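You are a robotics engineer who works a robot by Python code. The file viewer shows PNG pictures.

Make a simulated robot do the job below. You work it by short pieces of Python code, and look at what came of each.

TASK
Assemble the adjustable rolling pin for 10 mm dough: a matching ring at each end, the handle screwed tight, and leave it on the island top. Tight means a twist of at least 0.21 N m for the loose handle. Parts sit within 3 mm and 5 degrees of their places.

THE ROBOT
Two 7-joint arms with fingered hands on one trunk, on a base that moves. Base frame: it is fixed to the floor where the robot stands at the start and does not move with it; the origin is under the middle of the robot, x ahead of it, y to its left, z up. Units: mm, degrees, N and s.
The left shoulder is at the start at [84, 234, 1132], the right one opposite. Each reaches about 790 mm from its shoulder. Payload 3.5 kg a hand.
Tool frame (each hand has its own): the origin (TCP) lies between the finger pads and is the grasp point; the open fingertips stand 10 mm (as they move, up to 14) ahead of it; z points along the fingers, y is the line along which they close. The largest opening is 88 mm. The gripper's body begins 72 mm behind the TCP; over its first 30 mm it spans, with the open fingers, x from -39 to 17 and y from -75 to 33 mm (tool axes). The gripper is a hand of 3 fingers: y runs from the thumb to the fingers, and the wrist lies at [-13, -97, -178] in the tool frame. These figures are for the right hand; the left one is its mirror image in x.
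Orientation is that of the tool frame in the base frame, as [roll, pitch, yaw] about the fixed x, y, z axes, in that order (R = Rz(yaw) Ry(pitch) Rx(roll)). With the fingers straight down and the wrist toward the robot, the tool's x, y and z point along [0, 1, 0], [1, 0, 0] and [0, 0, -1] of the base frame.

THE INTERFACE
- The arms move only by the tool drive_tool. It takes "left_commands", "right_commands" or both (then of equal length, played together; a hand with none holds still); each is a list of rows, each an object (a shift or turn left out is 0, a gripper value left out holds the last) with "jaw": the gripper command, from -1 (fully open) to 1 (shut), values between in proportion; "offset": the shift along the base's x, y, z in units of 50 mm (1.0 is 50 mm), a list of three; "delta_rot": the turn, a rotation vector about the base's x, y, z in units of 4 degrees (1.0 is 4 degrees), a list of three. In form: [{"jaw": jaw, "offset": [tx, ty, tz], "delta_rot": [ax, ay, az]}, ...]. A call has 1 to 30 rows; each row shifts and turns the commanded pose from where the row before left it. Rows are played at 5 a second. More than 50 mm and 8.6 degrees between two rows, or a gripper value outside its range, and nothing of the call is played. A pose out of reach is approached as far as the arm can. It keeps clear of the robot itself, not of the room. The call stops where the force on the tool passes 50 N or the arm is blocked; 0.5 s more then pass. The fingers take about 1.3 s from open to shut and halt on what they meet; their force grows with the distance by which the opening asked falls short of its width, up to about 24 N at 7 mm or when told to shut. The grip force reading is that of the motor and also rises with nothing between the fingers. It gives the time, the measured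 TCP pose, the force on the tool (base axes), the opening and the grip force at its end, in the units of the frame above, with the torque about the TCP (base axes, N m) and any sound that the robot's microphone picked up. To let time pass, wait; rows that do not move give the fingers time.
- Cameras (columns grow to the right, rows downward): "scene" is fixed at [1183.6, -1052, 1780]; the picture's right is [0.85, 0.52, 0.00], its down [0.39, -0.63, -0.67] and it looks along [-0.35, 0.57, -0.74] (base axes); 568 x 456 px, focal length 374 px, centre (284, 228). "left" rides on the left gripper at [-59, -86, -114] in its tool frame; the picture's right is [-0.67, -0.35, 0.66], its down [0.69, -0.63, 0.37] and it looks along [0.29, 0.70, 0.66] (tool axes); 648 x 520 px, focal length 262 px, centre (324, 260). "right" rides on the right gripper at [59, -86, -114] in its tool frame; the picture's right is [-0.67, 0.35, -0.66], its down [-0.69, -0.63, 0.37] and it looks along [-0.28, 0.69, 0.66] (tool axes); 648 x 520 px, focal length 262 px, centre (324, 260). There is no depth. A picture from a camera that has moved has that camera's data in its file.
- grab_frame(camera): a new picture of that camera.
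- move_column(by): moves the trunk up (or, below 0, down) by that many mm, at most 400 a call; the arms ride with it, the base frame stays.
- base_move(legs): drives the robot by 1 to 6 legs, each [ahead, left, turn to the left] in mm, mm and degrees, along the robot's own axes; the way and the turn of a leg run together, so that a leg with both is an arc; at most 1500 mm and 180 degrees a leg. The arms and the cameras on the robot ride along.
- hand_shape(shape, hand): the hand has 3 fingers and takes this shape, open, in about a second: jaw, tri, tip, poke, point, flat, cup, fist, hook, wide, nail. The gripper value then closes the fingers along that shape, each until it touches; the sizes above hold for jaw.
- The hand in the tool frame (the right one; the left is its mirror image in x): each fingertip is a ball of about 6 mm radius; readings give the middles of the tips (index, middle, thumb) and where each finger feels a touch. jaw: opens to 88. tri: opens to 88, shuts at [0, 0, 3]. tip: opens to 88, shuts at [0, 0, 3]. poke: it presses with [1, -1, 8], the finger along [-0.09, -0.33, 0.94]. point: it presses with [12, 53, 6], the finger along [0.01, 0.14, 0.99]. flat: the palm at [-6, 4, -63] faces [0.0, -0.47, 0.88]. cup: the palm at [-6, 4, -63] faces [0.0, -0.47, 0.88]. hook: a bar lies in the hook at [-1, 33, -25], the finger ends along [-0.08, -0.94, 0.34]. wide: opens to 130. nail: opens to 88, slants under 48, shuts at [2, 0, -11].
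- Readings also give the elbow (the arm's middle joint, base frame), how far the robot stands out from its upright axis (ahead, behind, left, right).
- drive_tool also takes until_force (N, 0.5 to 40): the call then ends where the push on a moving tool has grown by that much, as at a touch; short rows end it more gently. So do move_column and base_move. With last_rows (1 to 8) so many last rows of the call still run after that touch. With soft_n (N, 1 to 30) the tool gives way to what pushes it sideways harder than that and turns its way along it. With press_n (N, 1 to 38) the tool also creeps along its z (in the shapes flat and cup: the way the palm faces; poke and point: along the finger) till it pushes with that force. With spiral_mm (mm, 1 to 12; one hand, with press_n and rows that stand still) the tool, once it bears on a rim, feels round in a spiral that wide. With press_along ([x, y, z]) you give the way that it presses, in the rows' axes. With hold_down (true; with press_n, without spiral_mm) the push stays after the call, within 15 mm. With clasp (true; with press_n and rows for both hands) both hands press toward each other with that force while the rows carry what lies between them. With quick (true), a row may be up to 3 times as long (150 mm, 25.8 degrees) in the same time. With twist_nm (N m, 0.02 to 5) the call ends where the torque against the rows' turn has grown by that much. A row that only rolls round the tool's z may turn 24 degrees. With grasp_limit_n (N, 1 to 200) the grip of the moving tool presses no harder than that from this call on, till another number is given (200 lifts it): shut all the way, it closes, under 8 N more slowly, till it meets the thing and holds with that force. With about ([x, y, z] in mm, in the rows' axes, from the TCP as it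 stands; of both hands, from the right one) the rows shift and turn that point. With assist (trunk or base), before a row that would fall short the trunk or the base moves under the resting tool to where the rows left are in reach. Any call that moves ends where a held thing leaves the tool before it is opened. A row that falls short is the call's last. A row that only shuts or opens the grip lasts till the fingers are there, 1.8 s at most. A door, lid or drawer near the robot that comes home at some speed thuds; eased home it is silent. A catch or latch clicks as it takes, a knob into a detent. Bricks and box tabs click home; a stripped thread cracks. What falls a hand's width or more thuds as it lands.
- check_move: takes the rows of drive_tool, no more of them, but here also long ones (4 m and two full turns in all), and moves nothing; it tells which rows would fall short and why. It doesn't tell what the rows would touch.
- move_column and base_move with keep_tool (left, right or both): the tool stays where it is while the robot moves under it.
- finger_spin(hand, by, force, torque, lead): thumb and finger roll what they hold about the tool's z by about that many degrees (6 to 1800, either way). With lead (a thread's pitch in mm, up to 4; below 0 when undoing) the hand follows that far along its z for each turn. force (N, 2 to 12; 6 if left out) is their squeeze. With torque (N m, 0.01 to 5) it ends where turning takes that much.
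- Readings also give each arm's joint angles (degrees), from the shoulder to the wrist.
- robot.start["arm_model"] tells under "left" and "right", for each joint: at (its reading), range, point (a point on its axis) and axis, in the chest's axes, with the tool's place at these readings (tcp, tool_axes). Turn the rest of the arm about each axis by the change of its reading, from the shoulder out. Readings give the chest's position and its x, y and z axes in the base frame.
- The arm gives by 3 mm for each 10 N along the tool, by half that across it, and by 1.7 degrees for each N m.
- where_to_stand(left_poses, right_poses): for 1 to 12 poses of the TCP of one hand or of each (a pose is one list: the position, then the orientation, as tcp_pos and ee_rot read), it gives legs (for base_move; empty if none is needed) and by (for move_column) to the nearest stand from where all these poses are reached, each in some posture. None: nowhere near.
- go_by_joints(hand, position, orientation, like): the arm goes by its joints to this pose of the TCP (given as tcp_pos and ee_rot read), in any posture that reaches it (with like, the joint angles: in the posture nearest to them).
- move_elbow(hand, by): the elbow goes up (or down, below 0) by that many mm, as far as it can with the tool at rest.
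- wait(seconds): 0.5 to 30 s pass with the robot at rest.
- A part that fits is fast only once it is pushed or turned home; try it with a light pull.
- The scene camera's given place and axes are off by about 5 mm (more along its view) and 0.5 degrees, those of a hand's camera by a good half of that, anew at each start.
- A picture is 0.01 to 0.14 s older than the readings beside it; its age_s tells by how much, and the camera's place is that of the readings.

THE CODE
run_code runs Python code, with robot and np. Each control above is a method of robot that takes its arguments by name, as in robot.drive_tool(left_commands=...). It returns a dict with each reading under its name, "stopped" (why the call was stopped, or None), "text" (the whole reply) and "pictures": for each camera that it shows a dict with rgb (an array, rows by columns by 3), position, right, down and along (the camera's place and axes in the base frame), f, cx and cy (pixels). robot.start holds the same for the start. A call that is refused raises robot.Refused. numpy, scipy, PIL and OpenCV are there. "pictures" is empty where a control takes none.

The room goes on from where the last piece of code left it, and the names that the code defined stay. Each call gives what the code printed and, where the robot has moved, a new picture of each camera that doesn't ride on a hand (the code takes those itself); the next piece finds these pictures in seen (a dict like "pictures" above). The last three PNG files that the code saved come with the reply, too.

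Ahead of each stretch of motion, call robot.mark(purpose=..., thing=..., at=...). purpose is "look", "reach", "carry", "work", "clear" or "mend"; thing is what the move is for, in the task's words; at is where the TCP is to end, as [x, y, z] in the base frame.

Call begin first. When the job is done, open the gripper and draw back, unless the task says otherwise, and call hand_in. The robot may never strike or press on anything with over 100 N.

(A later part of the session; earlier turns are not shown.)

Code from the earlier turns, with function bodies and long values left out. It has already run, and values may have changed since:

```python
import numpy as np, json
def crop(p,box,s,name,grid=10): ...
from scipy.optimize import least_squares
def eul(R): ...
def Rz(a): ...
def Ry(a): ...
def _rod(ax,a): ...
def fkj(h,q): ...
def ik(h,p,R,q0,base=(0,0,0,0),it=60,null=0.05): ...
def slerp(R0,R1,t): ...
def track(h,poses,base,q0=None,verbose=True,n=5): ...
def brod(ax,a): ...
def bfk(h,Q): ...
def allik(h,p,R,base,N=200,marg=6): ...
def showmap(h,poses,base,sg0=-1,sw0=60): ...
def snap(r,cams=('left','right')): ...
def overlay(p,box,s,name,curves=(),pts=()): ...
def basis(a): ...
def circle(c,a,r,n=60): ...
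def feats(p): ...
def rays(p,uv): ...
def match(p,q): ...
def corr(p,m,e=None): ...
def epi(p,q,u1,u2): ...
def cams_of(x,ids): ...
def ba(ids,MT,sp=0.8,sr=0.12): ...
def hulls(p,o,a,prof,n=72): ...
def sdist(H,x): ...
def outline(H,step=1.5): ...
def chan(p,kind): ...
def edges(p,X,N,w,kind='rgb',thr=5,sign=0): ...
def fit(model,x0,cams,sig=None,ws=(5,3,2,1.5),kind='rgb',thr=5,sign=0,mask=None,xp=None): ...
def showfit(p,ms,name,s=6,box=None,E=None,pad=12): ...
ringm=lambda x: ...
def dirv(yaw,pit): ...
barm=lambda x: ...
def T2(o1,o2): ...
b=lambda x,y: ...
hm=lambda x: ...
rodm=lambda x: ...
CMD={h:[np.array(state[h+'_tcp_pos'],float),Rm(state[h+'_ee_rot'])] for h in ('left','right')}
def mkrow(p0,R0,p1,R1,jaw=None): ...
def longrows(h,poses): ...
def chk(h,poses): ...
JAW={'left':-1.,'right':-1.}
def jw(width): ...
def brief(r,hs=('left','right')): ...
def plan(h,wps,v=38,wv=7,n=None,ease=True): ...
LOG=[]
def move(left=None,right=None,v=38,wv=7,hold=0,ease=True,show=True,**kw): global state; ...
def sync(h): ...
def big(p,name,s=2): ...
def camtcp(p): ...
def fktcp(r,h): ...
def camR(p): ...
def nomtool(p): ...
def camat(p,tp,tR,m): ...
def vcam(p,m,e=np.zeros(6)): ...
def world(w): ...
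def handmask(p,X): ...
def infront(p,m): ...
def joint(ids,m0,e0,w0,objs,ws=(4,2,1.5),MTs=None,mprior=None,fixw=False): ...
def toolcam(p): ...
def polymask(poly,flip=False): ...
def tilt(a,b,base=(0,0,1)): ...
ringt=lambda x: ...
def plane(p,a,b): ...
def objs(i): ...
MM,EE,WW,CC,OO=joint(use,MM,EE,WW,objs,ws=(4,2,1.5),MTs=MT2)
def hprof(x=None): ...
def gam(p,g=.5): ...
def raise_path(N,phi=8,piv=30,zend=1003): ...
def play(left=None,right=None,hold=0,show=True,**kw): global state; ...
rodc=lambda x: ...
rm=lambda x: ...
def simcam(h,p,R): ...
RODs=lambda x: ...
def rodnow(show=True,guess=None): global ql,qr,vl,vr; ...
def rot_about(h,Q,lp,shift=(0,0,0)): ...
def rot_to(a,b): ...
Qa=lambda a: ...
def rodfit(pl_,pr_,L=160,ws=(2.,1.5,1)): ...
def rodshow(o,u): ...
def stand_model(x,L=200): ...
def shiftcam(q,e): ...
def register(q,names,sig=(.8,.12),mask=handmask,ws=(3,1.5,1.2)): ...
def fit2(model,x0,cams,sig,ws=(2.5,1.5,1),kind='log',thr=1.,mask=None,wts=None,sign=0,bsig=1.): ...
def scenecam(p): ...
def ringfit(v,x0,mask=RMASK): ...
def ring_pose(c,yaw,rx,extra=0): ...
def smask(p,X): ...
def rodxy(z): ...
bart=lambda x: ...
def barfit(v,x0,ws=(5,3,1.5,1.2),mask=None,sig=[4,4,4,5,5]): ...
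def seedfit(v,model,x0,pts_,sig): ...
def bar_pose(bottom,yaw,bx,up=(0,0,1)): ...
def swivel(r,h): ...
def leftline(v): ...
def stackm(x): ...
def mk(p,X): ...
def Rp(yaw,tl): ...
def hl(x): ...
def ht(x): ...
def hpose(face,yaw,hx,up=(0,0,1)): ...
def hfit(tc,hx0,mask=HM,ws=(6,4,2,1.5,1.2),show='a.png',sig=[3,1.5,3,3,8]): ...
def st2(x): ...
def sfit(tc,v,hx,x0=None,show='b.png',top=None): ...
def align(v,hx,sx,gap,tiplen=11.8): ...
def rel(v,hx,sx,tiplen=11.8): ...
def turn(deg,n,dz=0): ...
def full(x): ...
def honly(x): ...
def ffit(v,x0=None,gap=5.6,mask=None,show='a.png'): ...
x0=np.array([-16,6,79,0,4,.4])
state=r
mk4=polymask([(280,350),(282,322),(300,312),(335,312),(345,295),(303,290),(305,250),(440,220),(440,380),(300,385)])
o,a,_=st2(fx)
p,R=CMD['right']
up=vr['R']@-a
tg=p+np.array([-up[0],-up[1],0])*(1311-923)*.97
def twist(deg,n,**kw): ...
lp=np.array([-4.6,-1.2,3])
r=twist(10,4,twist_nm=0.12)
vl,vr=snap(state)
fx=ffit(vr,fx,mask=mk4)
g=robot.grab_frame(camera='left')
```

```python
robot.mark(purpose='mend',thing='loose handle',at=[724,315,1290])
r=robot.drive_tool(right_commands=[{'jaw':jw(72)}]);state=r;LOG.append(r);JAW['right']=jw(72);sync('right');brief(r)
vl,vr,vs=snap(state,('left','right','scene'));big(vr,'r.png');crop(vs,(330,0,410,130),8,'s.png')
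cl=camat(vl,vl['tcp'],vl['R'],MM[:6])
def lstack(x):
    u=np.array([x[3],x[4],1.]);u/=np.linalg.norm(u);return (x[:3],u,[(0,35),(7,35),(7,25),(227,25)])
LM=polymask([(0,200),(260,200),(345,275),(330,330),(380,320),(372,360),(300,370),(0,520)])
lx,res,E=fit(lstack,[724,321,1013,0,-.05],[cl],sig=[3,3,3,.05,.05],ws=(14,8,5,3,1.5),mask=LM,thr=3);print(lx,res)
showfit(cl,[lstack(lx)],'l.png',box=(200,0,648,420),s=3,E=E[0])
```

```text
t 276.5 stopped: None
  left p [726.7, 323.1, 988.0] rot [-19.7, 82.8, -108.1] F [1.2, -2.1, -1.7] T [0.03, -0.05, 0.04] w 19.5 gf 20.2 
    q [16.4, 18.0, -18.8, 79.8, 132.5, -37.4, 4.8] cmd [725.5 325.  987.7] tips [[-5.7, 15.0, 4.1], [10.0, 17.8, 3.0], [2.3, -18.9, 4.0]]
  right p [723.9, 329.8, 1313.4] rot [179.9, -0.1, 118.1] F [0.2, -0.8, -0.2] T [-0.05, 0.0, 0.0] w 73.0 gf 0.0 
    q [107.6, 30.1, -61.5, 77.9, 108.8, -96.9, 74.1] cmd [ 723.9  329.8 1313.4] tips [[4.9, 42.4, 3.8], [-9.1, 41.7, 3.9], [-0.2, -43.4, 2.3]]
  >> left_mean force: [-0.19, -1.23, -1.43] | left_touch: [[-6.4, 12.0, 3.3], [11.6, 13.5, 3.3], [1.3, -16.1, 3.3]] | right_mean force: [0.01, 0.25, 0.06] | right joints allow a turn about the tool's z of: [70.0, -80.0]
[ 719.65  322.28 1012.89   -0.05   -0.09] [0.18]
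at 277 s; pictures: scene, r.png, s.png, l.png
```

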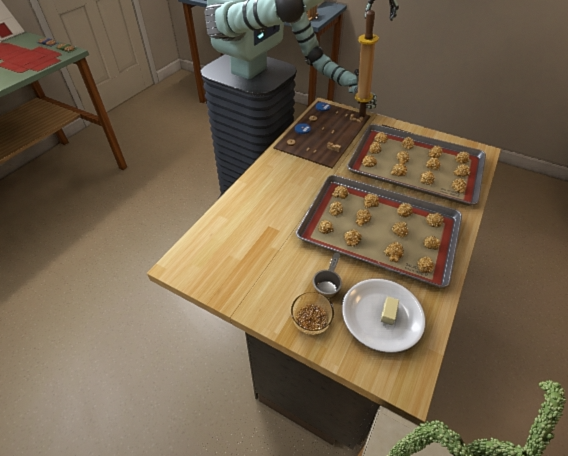

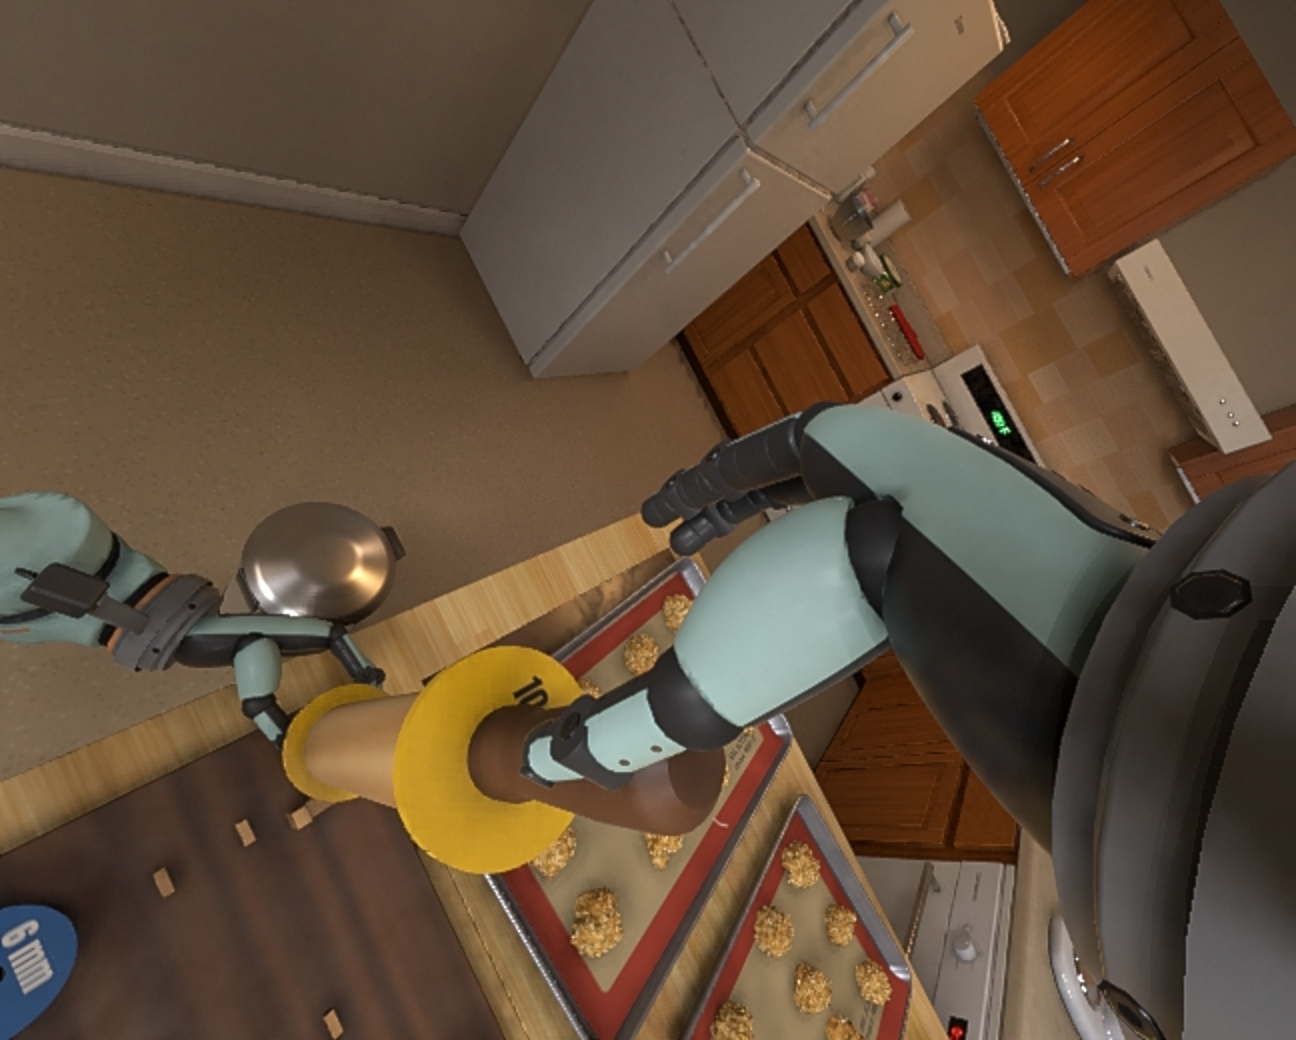

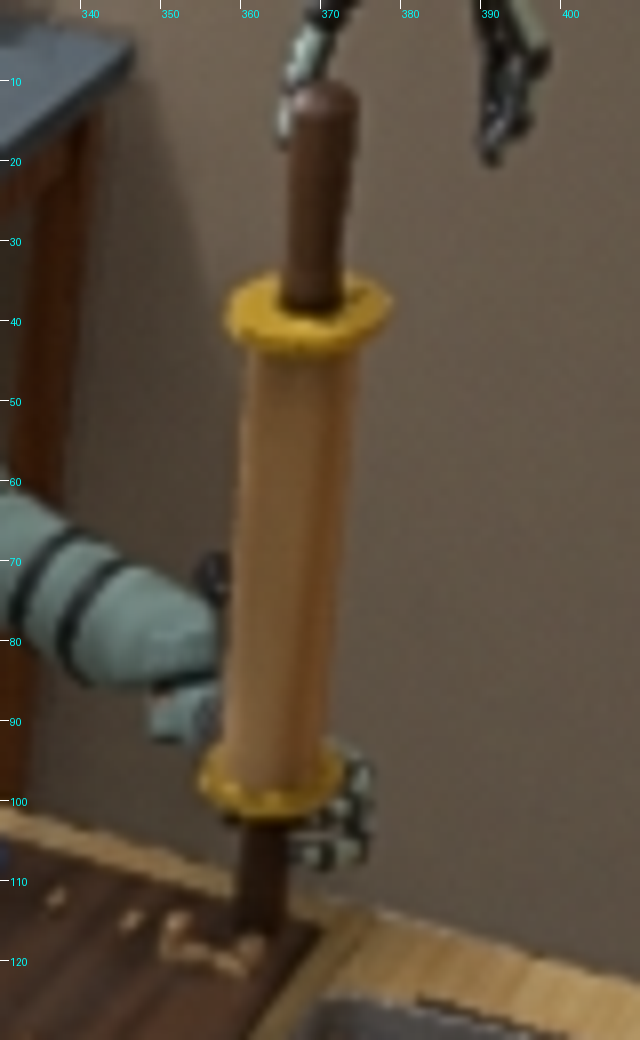

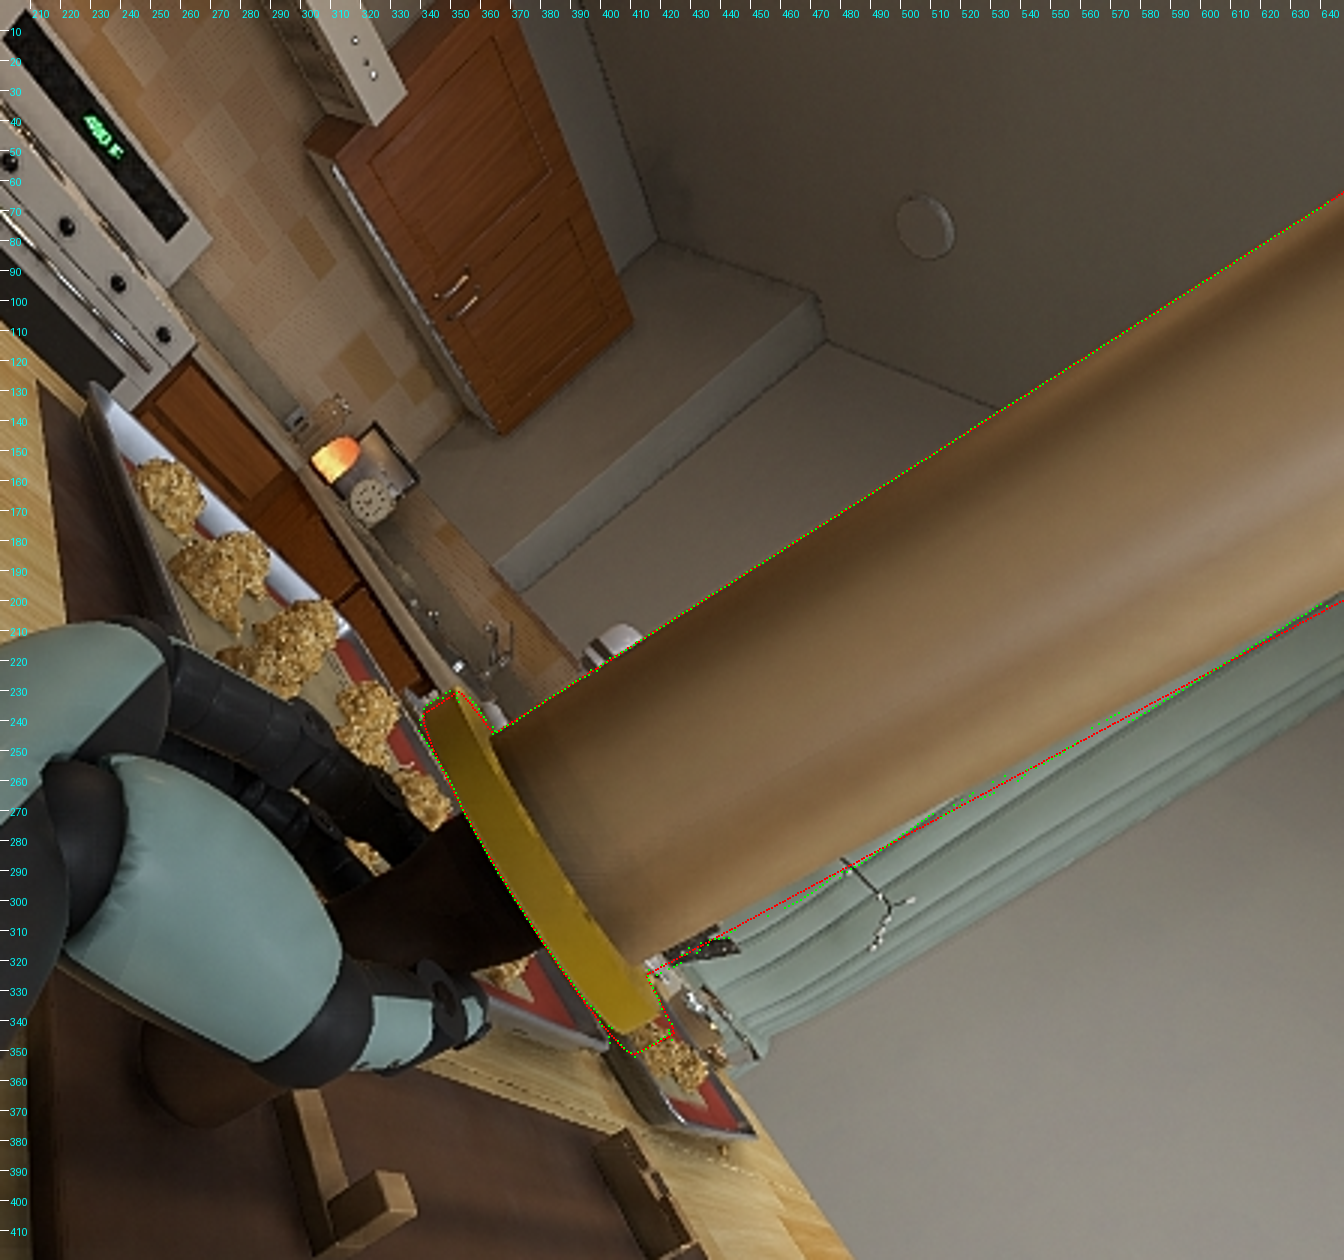

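```python
mk5=polymask([(258,395),(260,365),(290,345),(325,335),(340,300),(315,270),(320,240),(440,200),(440,380),(365,378),(340,382),(315,397)])
def w2x(v,top,up,gap=.4):
    o_=v['R'].T@(np.array(top)-v['tcp']);a_=v['R'].T@-(np.array(up)/np.linalg.norm(up));return np.r_[o_,np.degrees(-np.arcsin(a_[1])),np.degrees(np.arctan2(a_[0],a_[2])),gap]
best=None
for tp,up in (([705,301,1247],[-.06,-.075,1]),([703,303,1247],[-.07,-.065,1]),([708,301,1247],[-.05,-.08,1])):
    fx=ffit(vr,w2x(vr,tp,up),mask=mk5)
vr2,=snap(state,('right',));fx2=ffit(vr2,fx,mask=mk5)
```

```text
full [-16.71 -26.91  65.32  -5.39   1.87   1.62] gap 1.62 butt in tool [-19.69 -35.49 -25.55] world [ 701.85  295.66 1338.85] up [-0.068, -0.075, 0.995] res 0.34 0.15
full [-16.87 -26.8   65.57  -5.37   1.86  -0.84] gap -0.84 butt in tool [-19.74 -35.11 -22.85] world [ 702.21  295.79 1336.16] up [-0.068, -0.075, 0.995] res 0.71 0.15
full [-16.71 -26.91  65.32  -5.39   1.87   1.62] gap 1.62 butt in tool [-19.69 -35.49 -25.55] world [ 701.85  295.66 1338.85] up [-0.068, -0.075, 0.995] res 0.34 0.15
full [-16.72 -26.9   65.32  -5.39   1.87   1.62] gap 1.62 butt in tool [-19.69 -35.48 -25.55] world [ 701.85  295.66 1338.85] up [-0.068, -0.075, 0.995] res 0.35 0.15
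at 277 s; pictures: a.png
```

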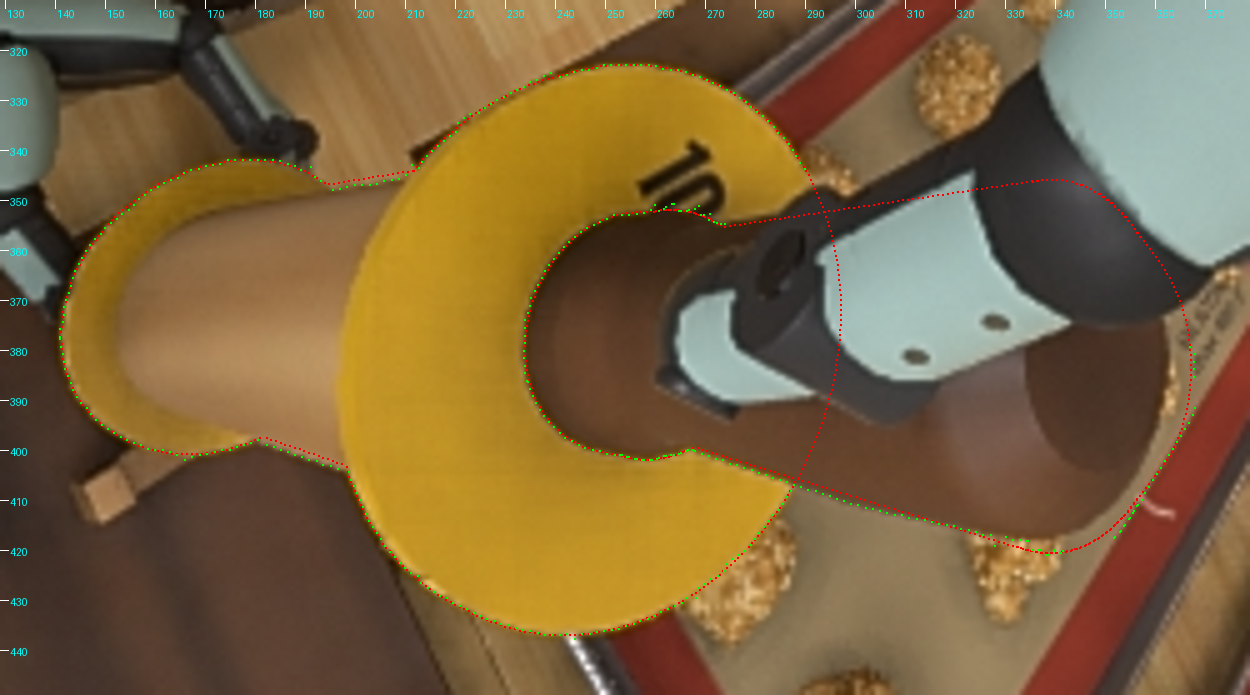

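```python
o,a,_=st2(fx2);TOP=vr2['tcp']+vr2['R']@o;UP=vr2['R']@-a;print(TOP,UP,'foot',TOP-UP*323)
def side(pt,up,yaw,tl=90,zt=2.,xt=-1.5):
    R=rot_to([0,0,1.],up)@Rp(yaw,tl);return (pt-R@np.array([xt,0,zt]),R)
p,R=CMD['right'];YS=20;SG=46
G=side(TOP+UP*SG,UP,YS)
way=[(p+R@np.array([3,-16,-2]),R,jw(76)),(p+R@np.array([-6,-32,-3]),Rp(27,6),jw(76)),side(TOP+UP*62,UP,24,35,zt=3)+(jw(70),),side(TOP+UP*52,UP,21,68,zt=3)+(jw(60),),G+(jw(52),)]
G0=side(np.array([723.5,324.5,1248+SG]),[0,0,1.],YS)
c=robot.check_move(right_commands=longrows('right',[w[:2] for w in way]+[G0,side(np.array([723.5,324.5,1248+SG]),[0,0,1.],YS-20),side(np.array([723.5,324.5,1248+SG]),[0,0,1.],YS-40)]));print(c['text'])
for w in way: print(w[0],eul(w[1]),'butt in tool',w[1].T@(TOP+UP*89-w[0]),'ring centre',w[1].T@(TOP-w[0]))
```

```text
[ 708.09  302.53 1248.01] [-0.07 -0.08  0.99] foot [730.14 326.86 926.68]
every row is in reach
right fingertips at the last pose, as now bent (base frame): [[762.0, 311.0, 1300.0], [762.0, 311.0, 1286.0], [682.0, 340.0, 1295.0]]
[ 708.37  324.91 1315.38] [179.9  -0.1 118.1] butt in tool [-22.62 -19.27 -21.24] ring centre [-19.72 -10.9   67.32]
[ 698.5   309.43 1316.33] [180.  -6. 117.] butt in tool [-11.52  -3.04 -21.54] ring centre [-17.58   5.42  66.85]
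[ 703.83  297.17 1312.97] [173.3  -37.17 117.95] butt in tool [ 13.99   0.   -19.12] ring centre [-37.06   0.    53.79]
[ 705.17  296.36 1302.14] [164.64 -69.98 125.36] butt in tool [ 32.81   0.   -10.86] ring centre [-49.71   0.    22.48]
[ 705.53  297.08 1295.17] [  62.19  -84.17 -132.19] butt in tool [41.5  0.   2. ] ring centre [-47.5   0.    2. ]
at 277 s; pictures: scene
```

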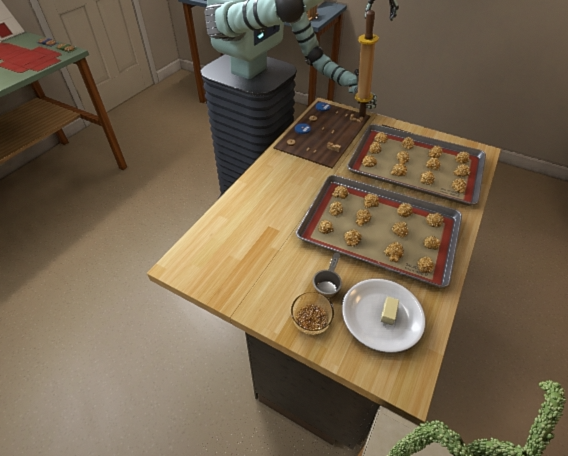

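```python
robot.mark(purpose='mend',thing='loose handle',at=[float(v) for v in G[0]])
r=move(right=way,v=14,wv=7,show=False);brief(r)
vl,vr,vs=snap(state,('left','right','scene'));big(vr,'r.png');crop(vs,(320,0,410,130),8,'s.png')
mk6=polymask([(266,375),(270,340),(296,326),(335,318),(345,295),(308,285),(310,250),(440,200),(440,380),(300,390)])
fx=ffit(vr,w2x(vr,TOP,UP),mask=mk6)
o,a,_=st2(fx);print('axis at the fingers',o-a*(o[0]+1.5)/a[0],a)
```

```text
t 280.9 stopped: None
  left p [726.6, 322.8, 988.1] rot [-19.0, 82.8, -107.3] F [0.4, -2.0, -2.6] T [0.03, -0.07, 0.01] w 19.6 gf 20.5 
    q [16.4, 18.0, -18.8, 79.7, 132.6, -37.6, 4.7] cmd [725.5 325.  987.7] tips [[-4.4, 16.0, 3.8], [8.7, 16.2, 2.5], [1.2, -19.4, 3.8]]
  right p [705.2, 296.4, 1294.4] rot [60.7, -84.1, -130.8] F [0.7, -0.3, 0.0] T [-0.03, 0.01, -0.02] w 52.1 gf 0.0 
    q [51.8, 32.0, -28.5, 98.9, 111.2, -37.1, 60.9] cmd [ 705.53  297.08 1295.17] tips [[4.7, 32.0, 3.1], [-9.2, 32.2, 2.9], [0.4, -32.2, 3.4]]
  >> left_touch: [[-4.1, 12.6, 3.8], [10.2, 12.9, 3.2], [0.1, -16.2, 3.6]] | right joints allow a turn about the tool's z of: [110.0, -100.0]
full [-45.27   2.23   3.19  -1.86 -89.36  -1.  ] gap -1.00 butt in tool [43.4   0.39  2.23] world [ 701.88  295.24 1337.72] up [-0.083, -0.095, 0.992] res 1.19 0.65
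axis at the fingers [-1.5   1.32  2.71] [-1.    0.02  0.01]
at 281 s; pictures: scene, r.png, s.png, a.png
```

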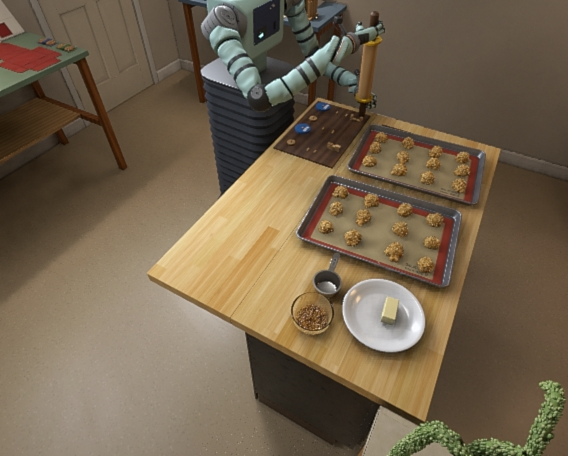

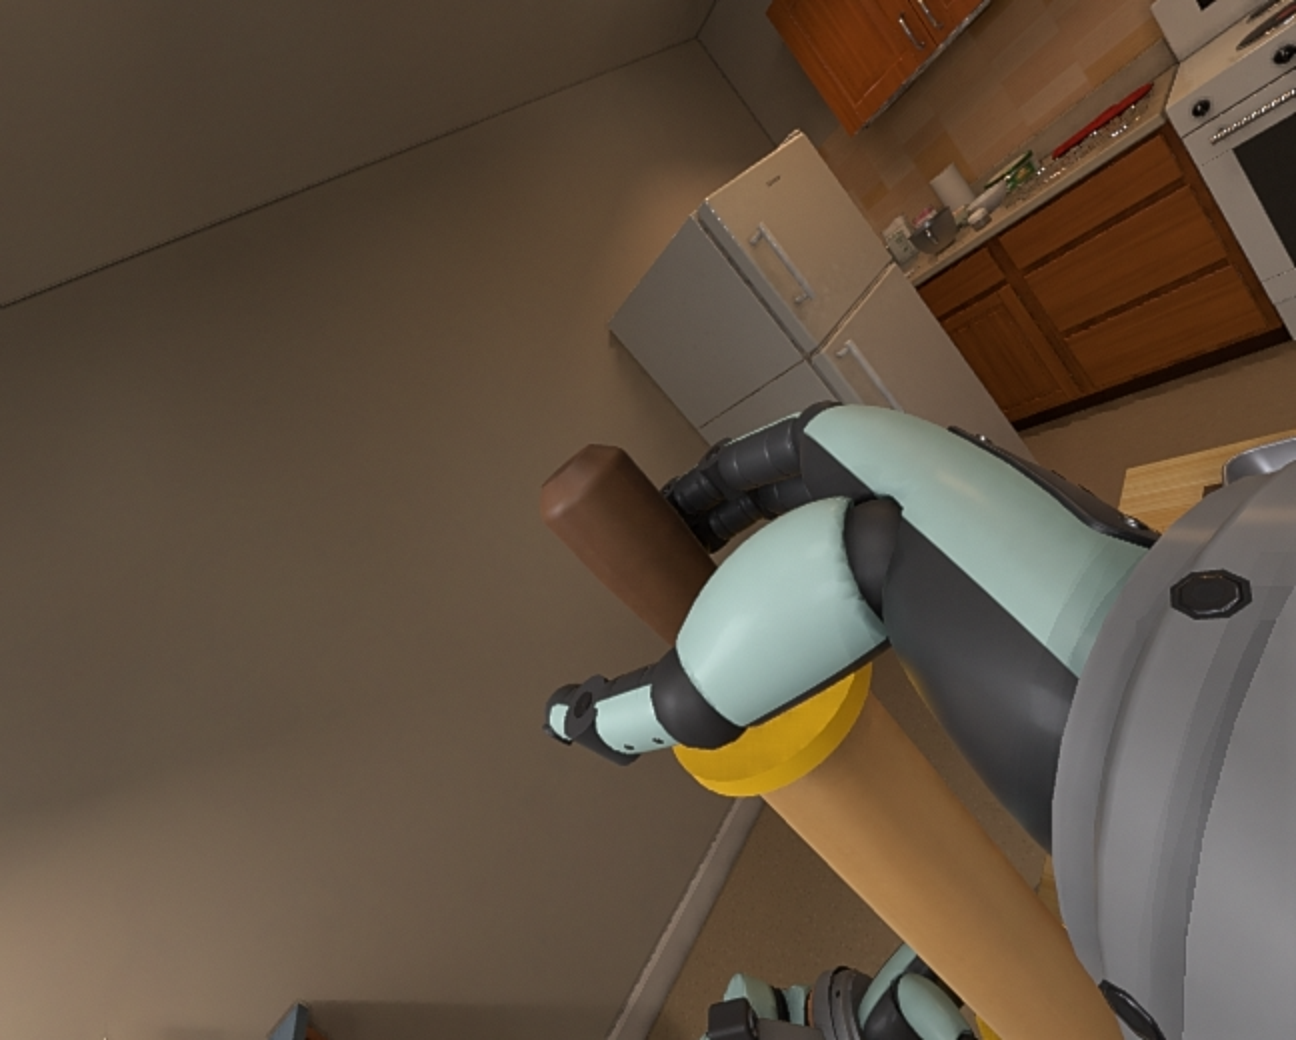

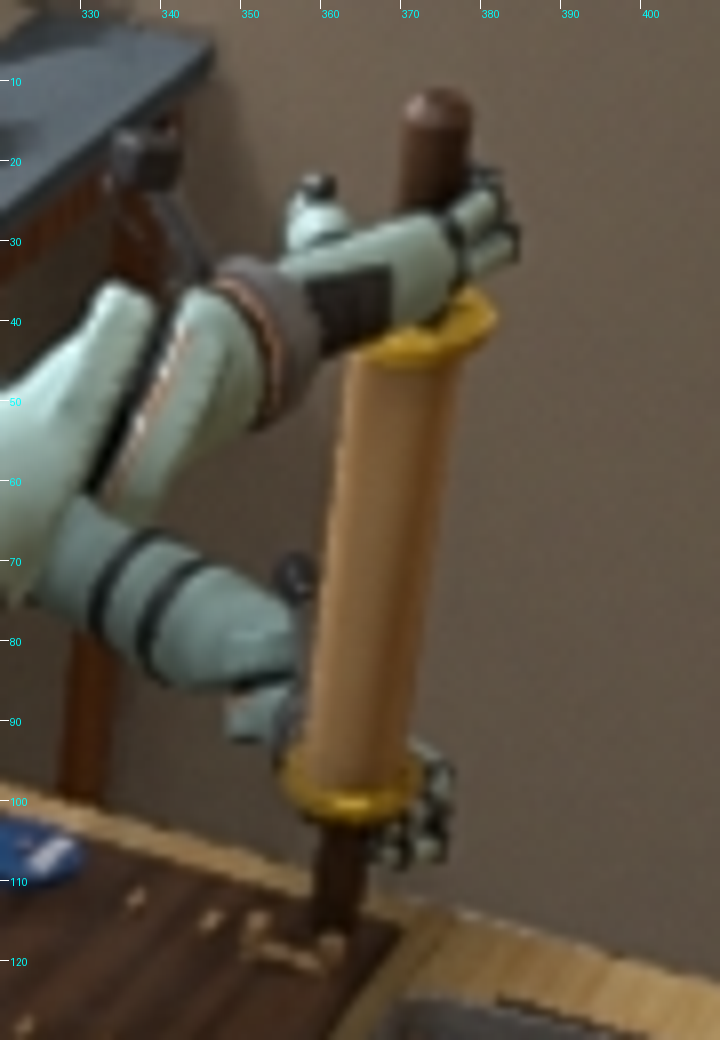

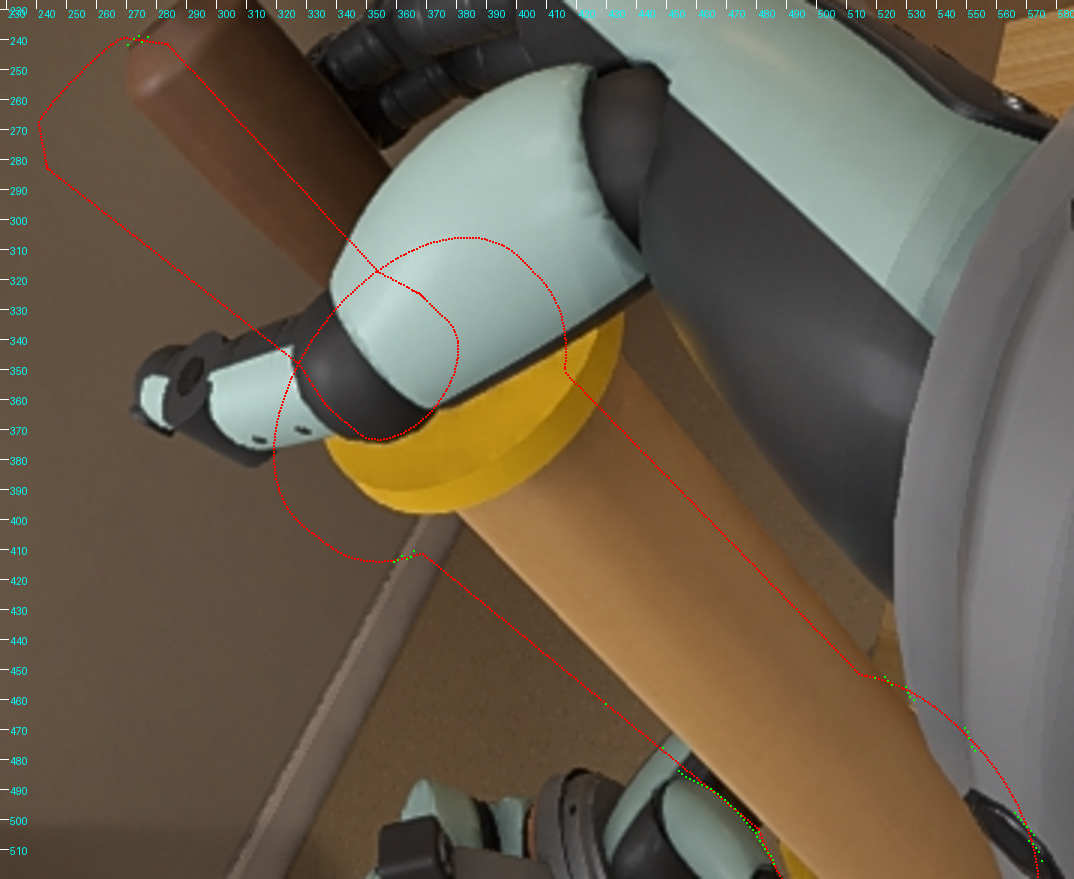

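```python
tc=toolcam(vr)
# rough: butt top centre and ring rim pixels -> search over y,z of the axis
mk6=polymask([(266,375),(270,340),(296,326),(335,318),(356,284),(330,252),(335,235),(440,200),(648,250),(648,520),(560,520),(526,480),(526,420),(445,320),(372,364),(335,374),(300,390)])
obs=np.array([(271,255),(300,290),(325,313),(312,227),(332,252),(352,277),(370,398),(345,388),(420,365),(435,335),(400,415),(450,465),(490,503),(450,365),(500,425)],float)
def ff(x):
    xx=np.r_[x,.4];return np.r_[sdist(hulls(tc,*full(xx)),obs),(x-x0)/[2,30,30,5,5]]
x0=w2x(vr,TOP,UP)[:5]
s=least_squares(ff,x0+[0,12,-8,0,0]);print(s.x,s.fun)
fx=ffit(vr,np.r_[s.x,.4],mask=mk6)
o,a,_=st2(fx);print('axis at the fingers',o-a*(o[0]+1.5)/a[0],a)
TOP=vr['tcp']+vr['R']@o;UP=vr['R']@-a;print(TOP,UP,TOP-UP*323,'at left grip',TOP-UP*260)
cl=camat(vl,vl['tcp'],vl['R'],MM[:6]);b=TOP-UP*234
lx,res,E=fit(lstack,np.r_[b,UP[:2]],[cl],sig=[3,3,3,.05,.05],ws=(6,4,3,1.5),mask=LM,thr=3);print(lx,res,lstack(lx)[1].tolist(),lx[:3]+lstack(lx)[1]*234)
showfit(cl,[lstack(lx)],'l.png',box=(200,0,648,420),s=3,E=E[0])
```

```text
[-52.71  14.45  -1.09   4.18 -88.96] [  0.02  -0.64  -1.1    2.31   2.23   2.52   0.33   1.35 -20.94   2.33  -2.34  -2.48  -4.     2.09   2.02  -2.94   0.46  -0.12   0.84   0.24]
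full [-47.77  11.4   -6.24   3.8  -88.53  -1.25] gap -1.25 butt in tool [40.58 15.19 -8.38] world [ 719.58  290.5  1335.7 ] up [-0.019, -0.086, 0.996] res 0.39 0.12
axis at the fingers [-1.5  13.38 -7.36] [-1.   -0.04  0.02]
[ 721.23  298.1  1247.6 ] [-0.02 -0.09  1.  ] [727.25 325.86 925.85] at left grip [726.07 320.45 988.6 ]
[ 725.21  317.05 1012.81   -0.02   -0.08] [0.09] [-0.017347048022696526, -0.07802544323119814, 0.9968004364633242] [ 721.15  298.79 1246.06]
at 281 s; pictures: a.png, l.png
```

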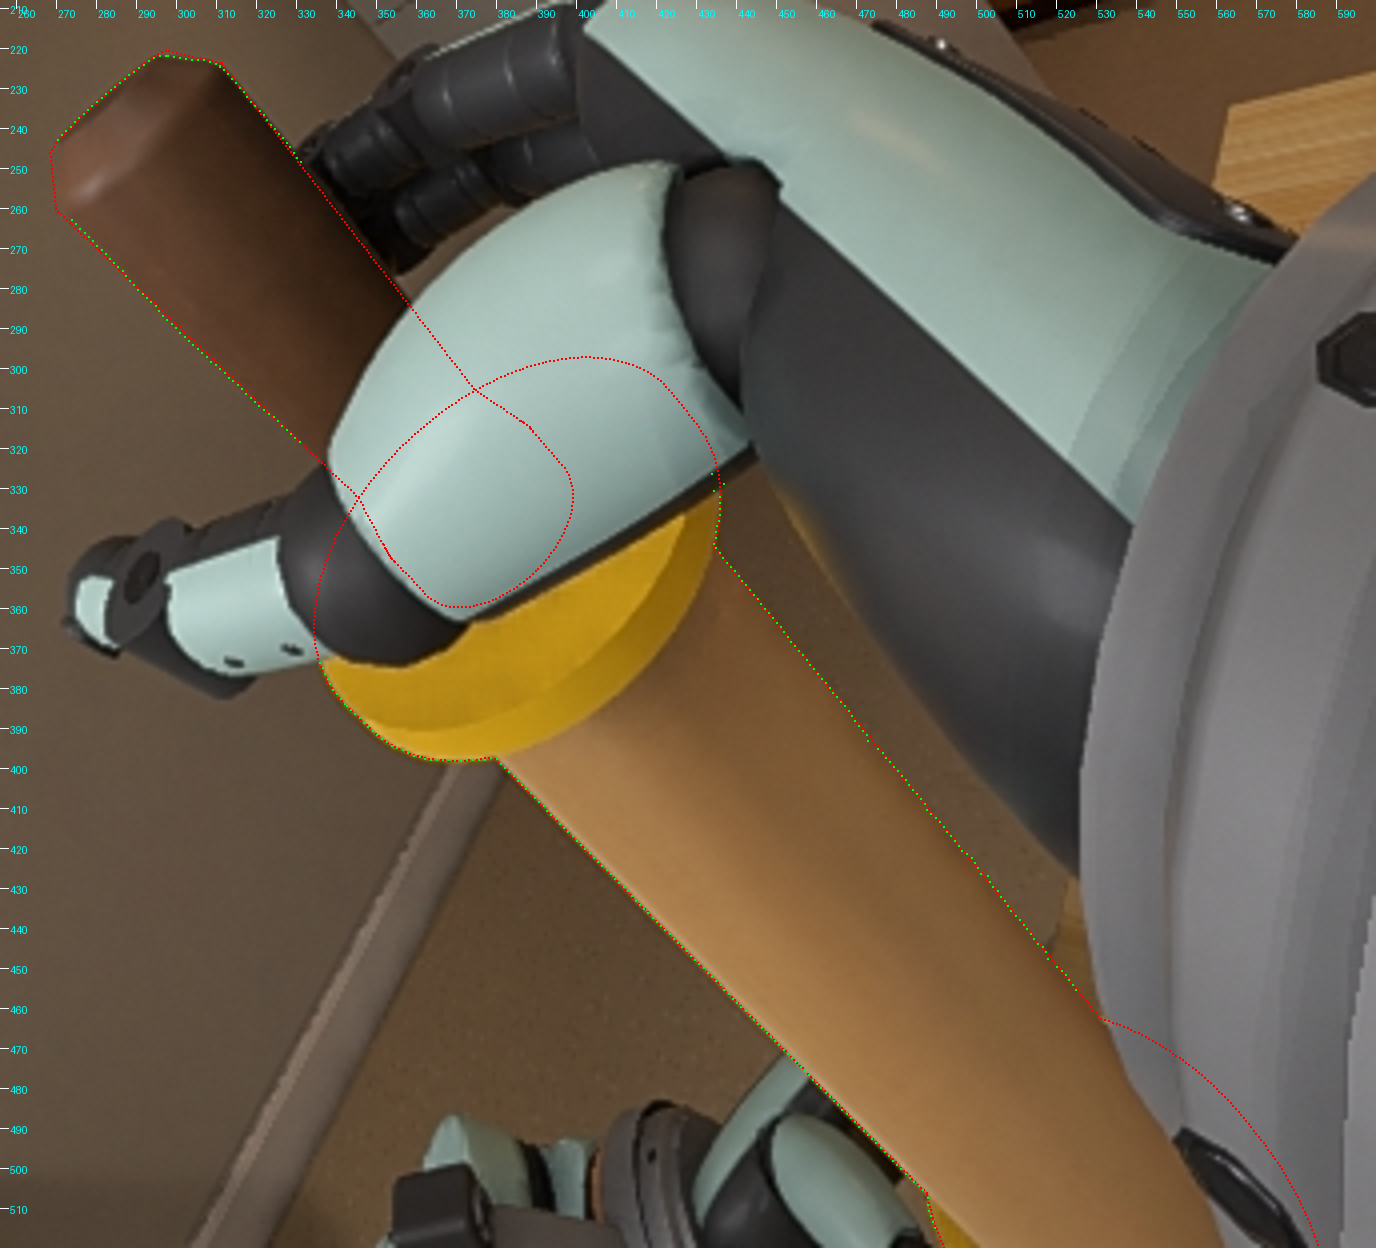

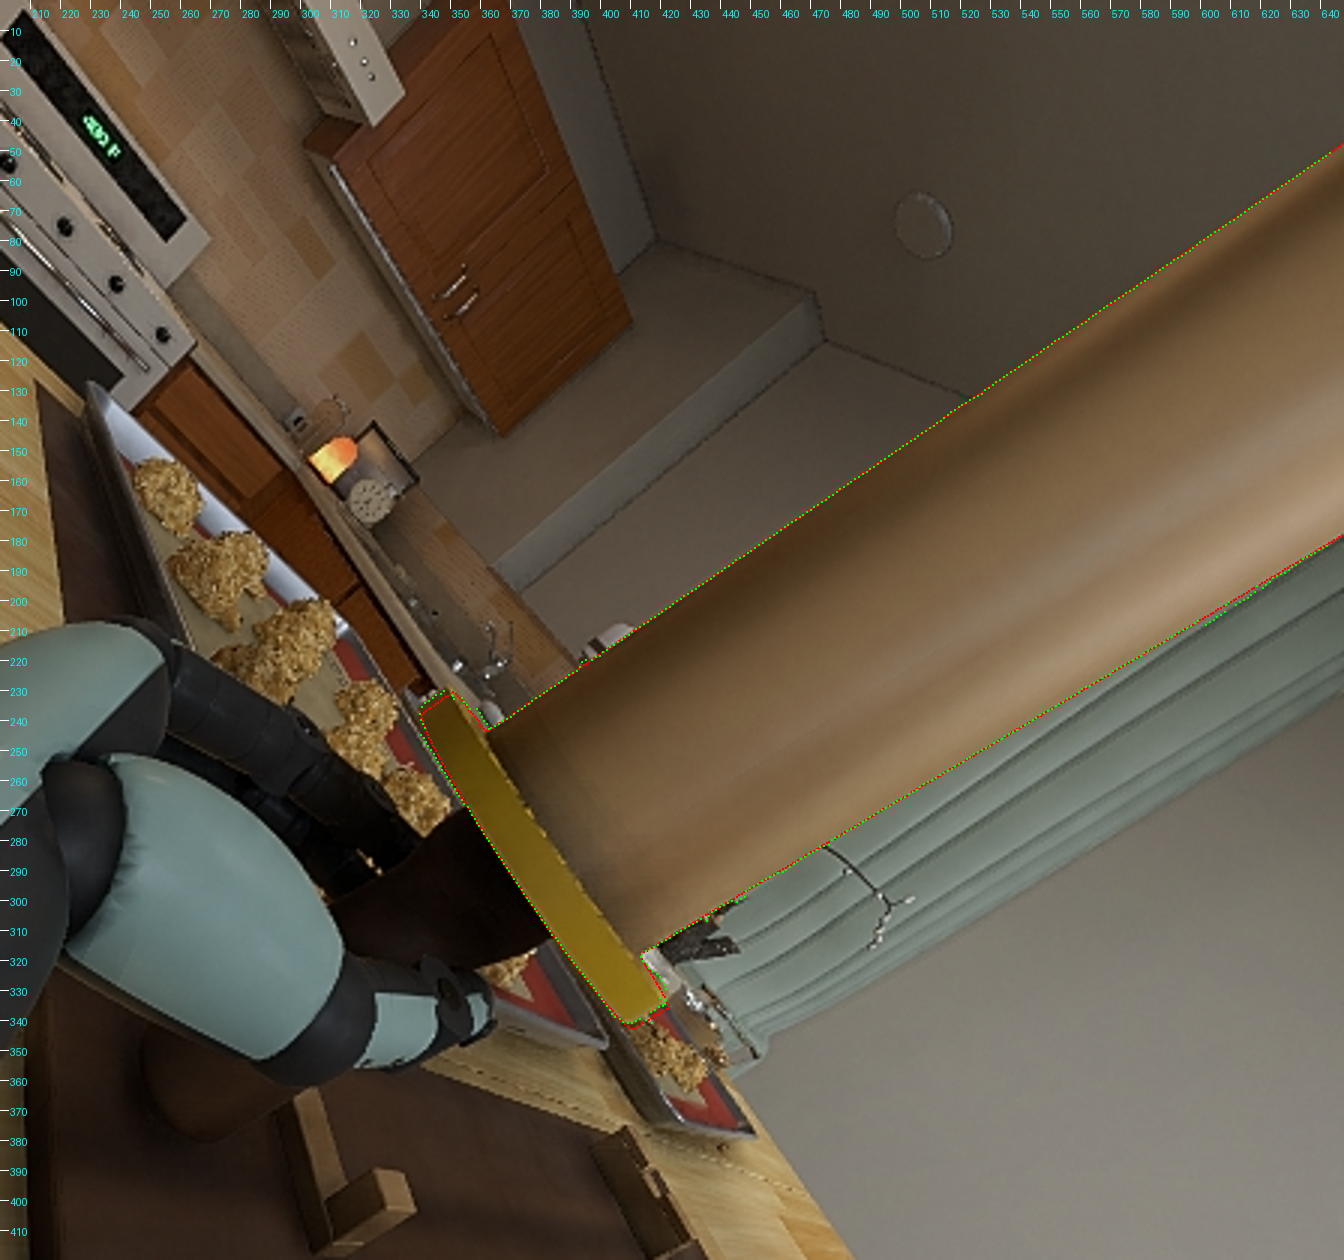

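```python
CMD['right']=[vr['tcp'].copy(),vr['R'].copy()]
UP=np.array([-.018,-.082,1.]);UP/=np.linalg.norm(UP)
G=side(TOP+UP*SG,UP,YS)
robot.mark(purpose='mend',thing='loose handle',at=[float(v) for v in G[0]])
r=move(right=[G+(jw(46),)],v=9,wv=3,show=False);brief(r)
vl,vr=snap(state)
mk7=polymask([(266,375),(270,338),(296,326),(335,318),(350,288),(310,282),(310,255),(335,235),(440,200),(648,250),(648,520),(560,520),(526,480),(526,420),(445,320),(372,364),(335,374),(300,390)])
fx=ffit(vr,w2x(vr,TOP,UP),mask=mk7)
o,a,_=st2(fx);print('axis at the fingers',o-a*(o[0]+1.5)/a[0],a)
```

```text
t 282.0 stopped: None
  left p [725.0, 323.7, 987.5] rot [-19.1, 82.8, -107.6] F [0.3, -0.9, -2.7] T [0.04, -0.05, 0.05] w 19.7 gf 20.3 
    q [16.4, 18.1, -18.8, 79.7, 132.6, -37.6, 4.8] cmd [725.5 325.  987.7] tips [[-4.4, 16.0, 3.8], [8.7, 16.2, 2.5], [-0.4, -19.6, 2.7]]
  right p [720.4, 293.1, 1293.7] rot [34.9, -85.1, -105.1] F [0.8, 0.4, 0.0] T [-0.01, 0.0, -0.01] w 45.1 gf 0.1 
    q [52.8, 31.2, -27.8, 95.1, 114.7, -39.3, 60.2] cmd [ 721.06  292.34 1294.79] tips [[5.2, 29.3, 2.9], [-9.8, 29.2, 3.6], [0.2, -29.5, 2.1]]
  >> left_touch: [[-3.1, 13.1, 3.6], [8.8, 13.5, 2.8], [1.0, -15.9, 3.4]] | right joints allow a turn about the tool's z of: [100.0, -110.0]
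full [-46.94   2.56   4.83   1.05 -90.2   -1.32] gap -1.32 butt in tool [41.43  3.59  5.14] world [ 721.1   295.71 1335.51] up [-0.013, -0.075, 0.997] res 0.44 0.08
axis at the fingers [-1.5   3.09  4.99] [-1.   -0.01 -0.  ]
at 282 s; pictures: scene, a.png
```

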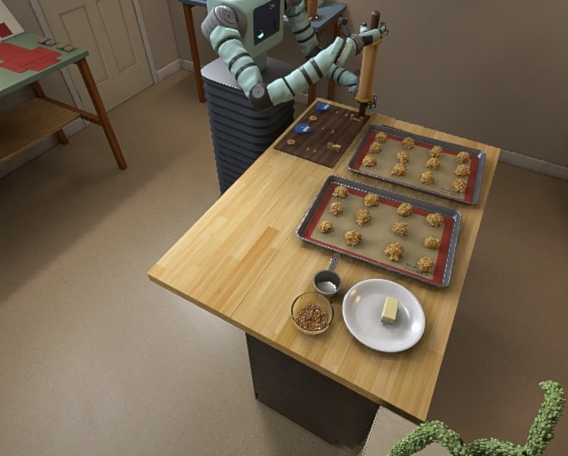

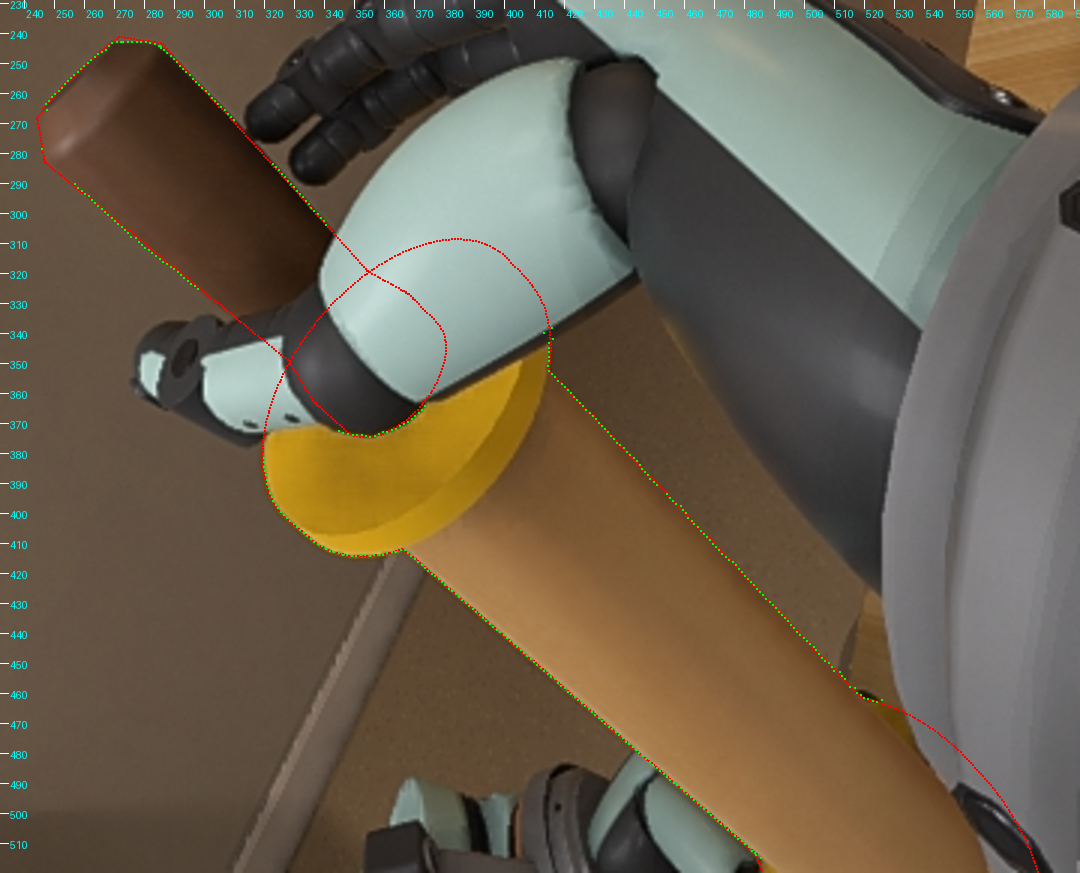

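```python
p,R=CMD['right'];tg=p+R@np.array([0,3.,3.2])
rows=[mkrow(p,R,tg,R,jw(40)),{'jaw':jw(38)},{'jaw':1}]
r=robot.drive_tool(right_commands=rows,grasp_limit_n=14);state=r;LOG.append(r);JAW['right']=1;CMD['right']=[tg,R];brief(r)
vl,vr=snap(state)
mk8=polymask([(280,355),(282,322),(300,312),(335,312),(345,295),(303,290),(305,255),(335,235),(440,200),(648,250),(648,520),(560,520),(526,480),(526,420),(445,320),(372,360),(345,368),(300,365)])
fx=ffit(vr,np.r_[fx[:3]-[0,3,3.2],fx[3:]],mask=mk8)
o,a,_=st2(fx);print('axis at the fingers',o-a*(o[0]+1.5)/a[0],a)
TOP=vr['tcp']+vr['R']@o;UP=vr['R']@-a;print(TOP,UP,TOP-UP*323,'at left grip',TOP-UP*260)
```

```text
t 283.9 stopped: None
  left p [724.8, 323.6, 987.5] rot [-18.9, 82.7, -107.2] F [0.4, -1.2, -1.9] T [0.01, -0.09, 0.03] w 19.7 gf 20.0 
    q [16.3, 18.0, -18.7, 79.7, 132.6, -37.5, 4.7] cmd [725.5 325.  987.7] tips [[-4.4, 16.0, 3.8], [8.7, 16.2, 2.5], [-0.4, -19.6, 2.7]]
  right p [723.3, 296.4, 1295.4] rot [36.4, -85.1, -106.6] F [1.6, 1.1, -0.3] T [0.04, -0.01, -0.05] w 24.4 gf 13.8 
    q [53.4, 30.7, -28.2, 94.4, 114.2, -39.0, 60.2] cmd [ 722.78  296.36 1295.15] tips [[5.4, 18.3, 3.9], [-8.3, 19.1, 3.5], [-0.4, -18.2, 1.9]]
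  >> left_mean force: [0.41, -0.19, -2.52] | left_touch: [[-3.5, 13.5, 4.5], [10.1, 12.3, 3.4], [0.1, -16.4, 2.9]] | right_mean force: [0.11, -0.37, 0.14] | right_touch: [[5.0, 14.6, 4.5], [-8.8, 15.7, 2.9], [0.5, -15.5, 2.1]] | right joints allow a turn about the tool's z of: [100.0, -110.0]
full [-48.49  -0.32   2.     1.68 -90.64  -0.19] gap -0.19 butt in tool [41.    1.34  3.02] world [ 722.53  296.32 1336.53] up [-0.011, -0.065, 0.998] res 0.32 0.08
axis at the fingers [-1.5   0.55  2.53] [-1.   -0.02 -0.01]
[ 723.5   302.13 1247.21] [-0.01 -0.06  1.  ] [727.02 323.1  924.91] at left grip [726.33 319.01 987.78]
at 284 s; pictures: scene, a.png
```

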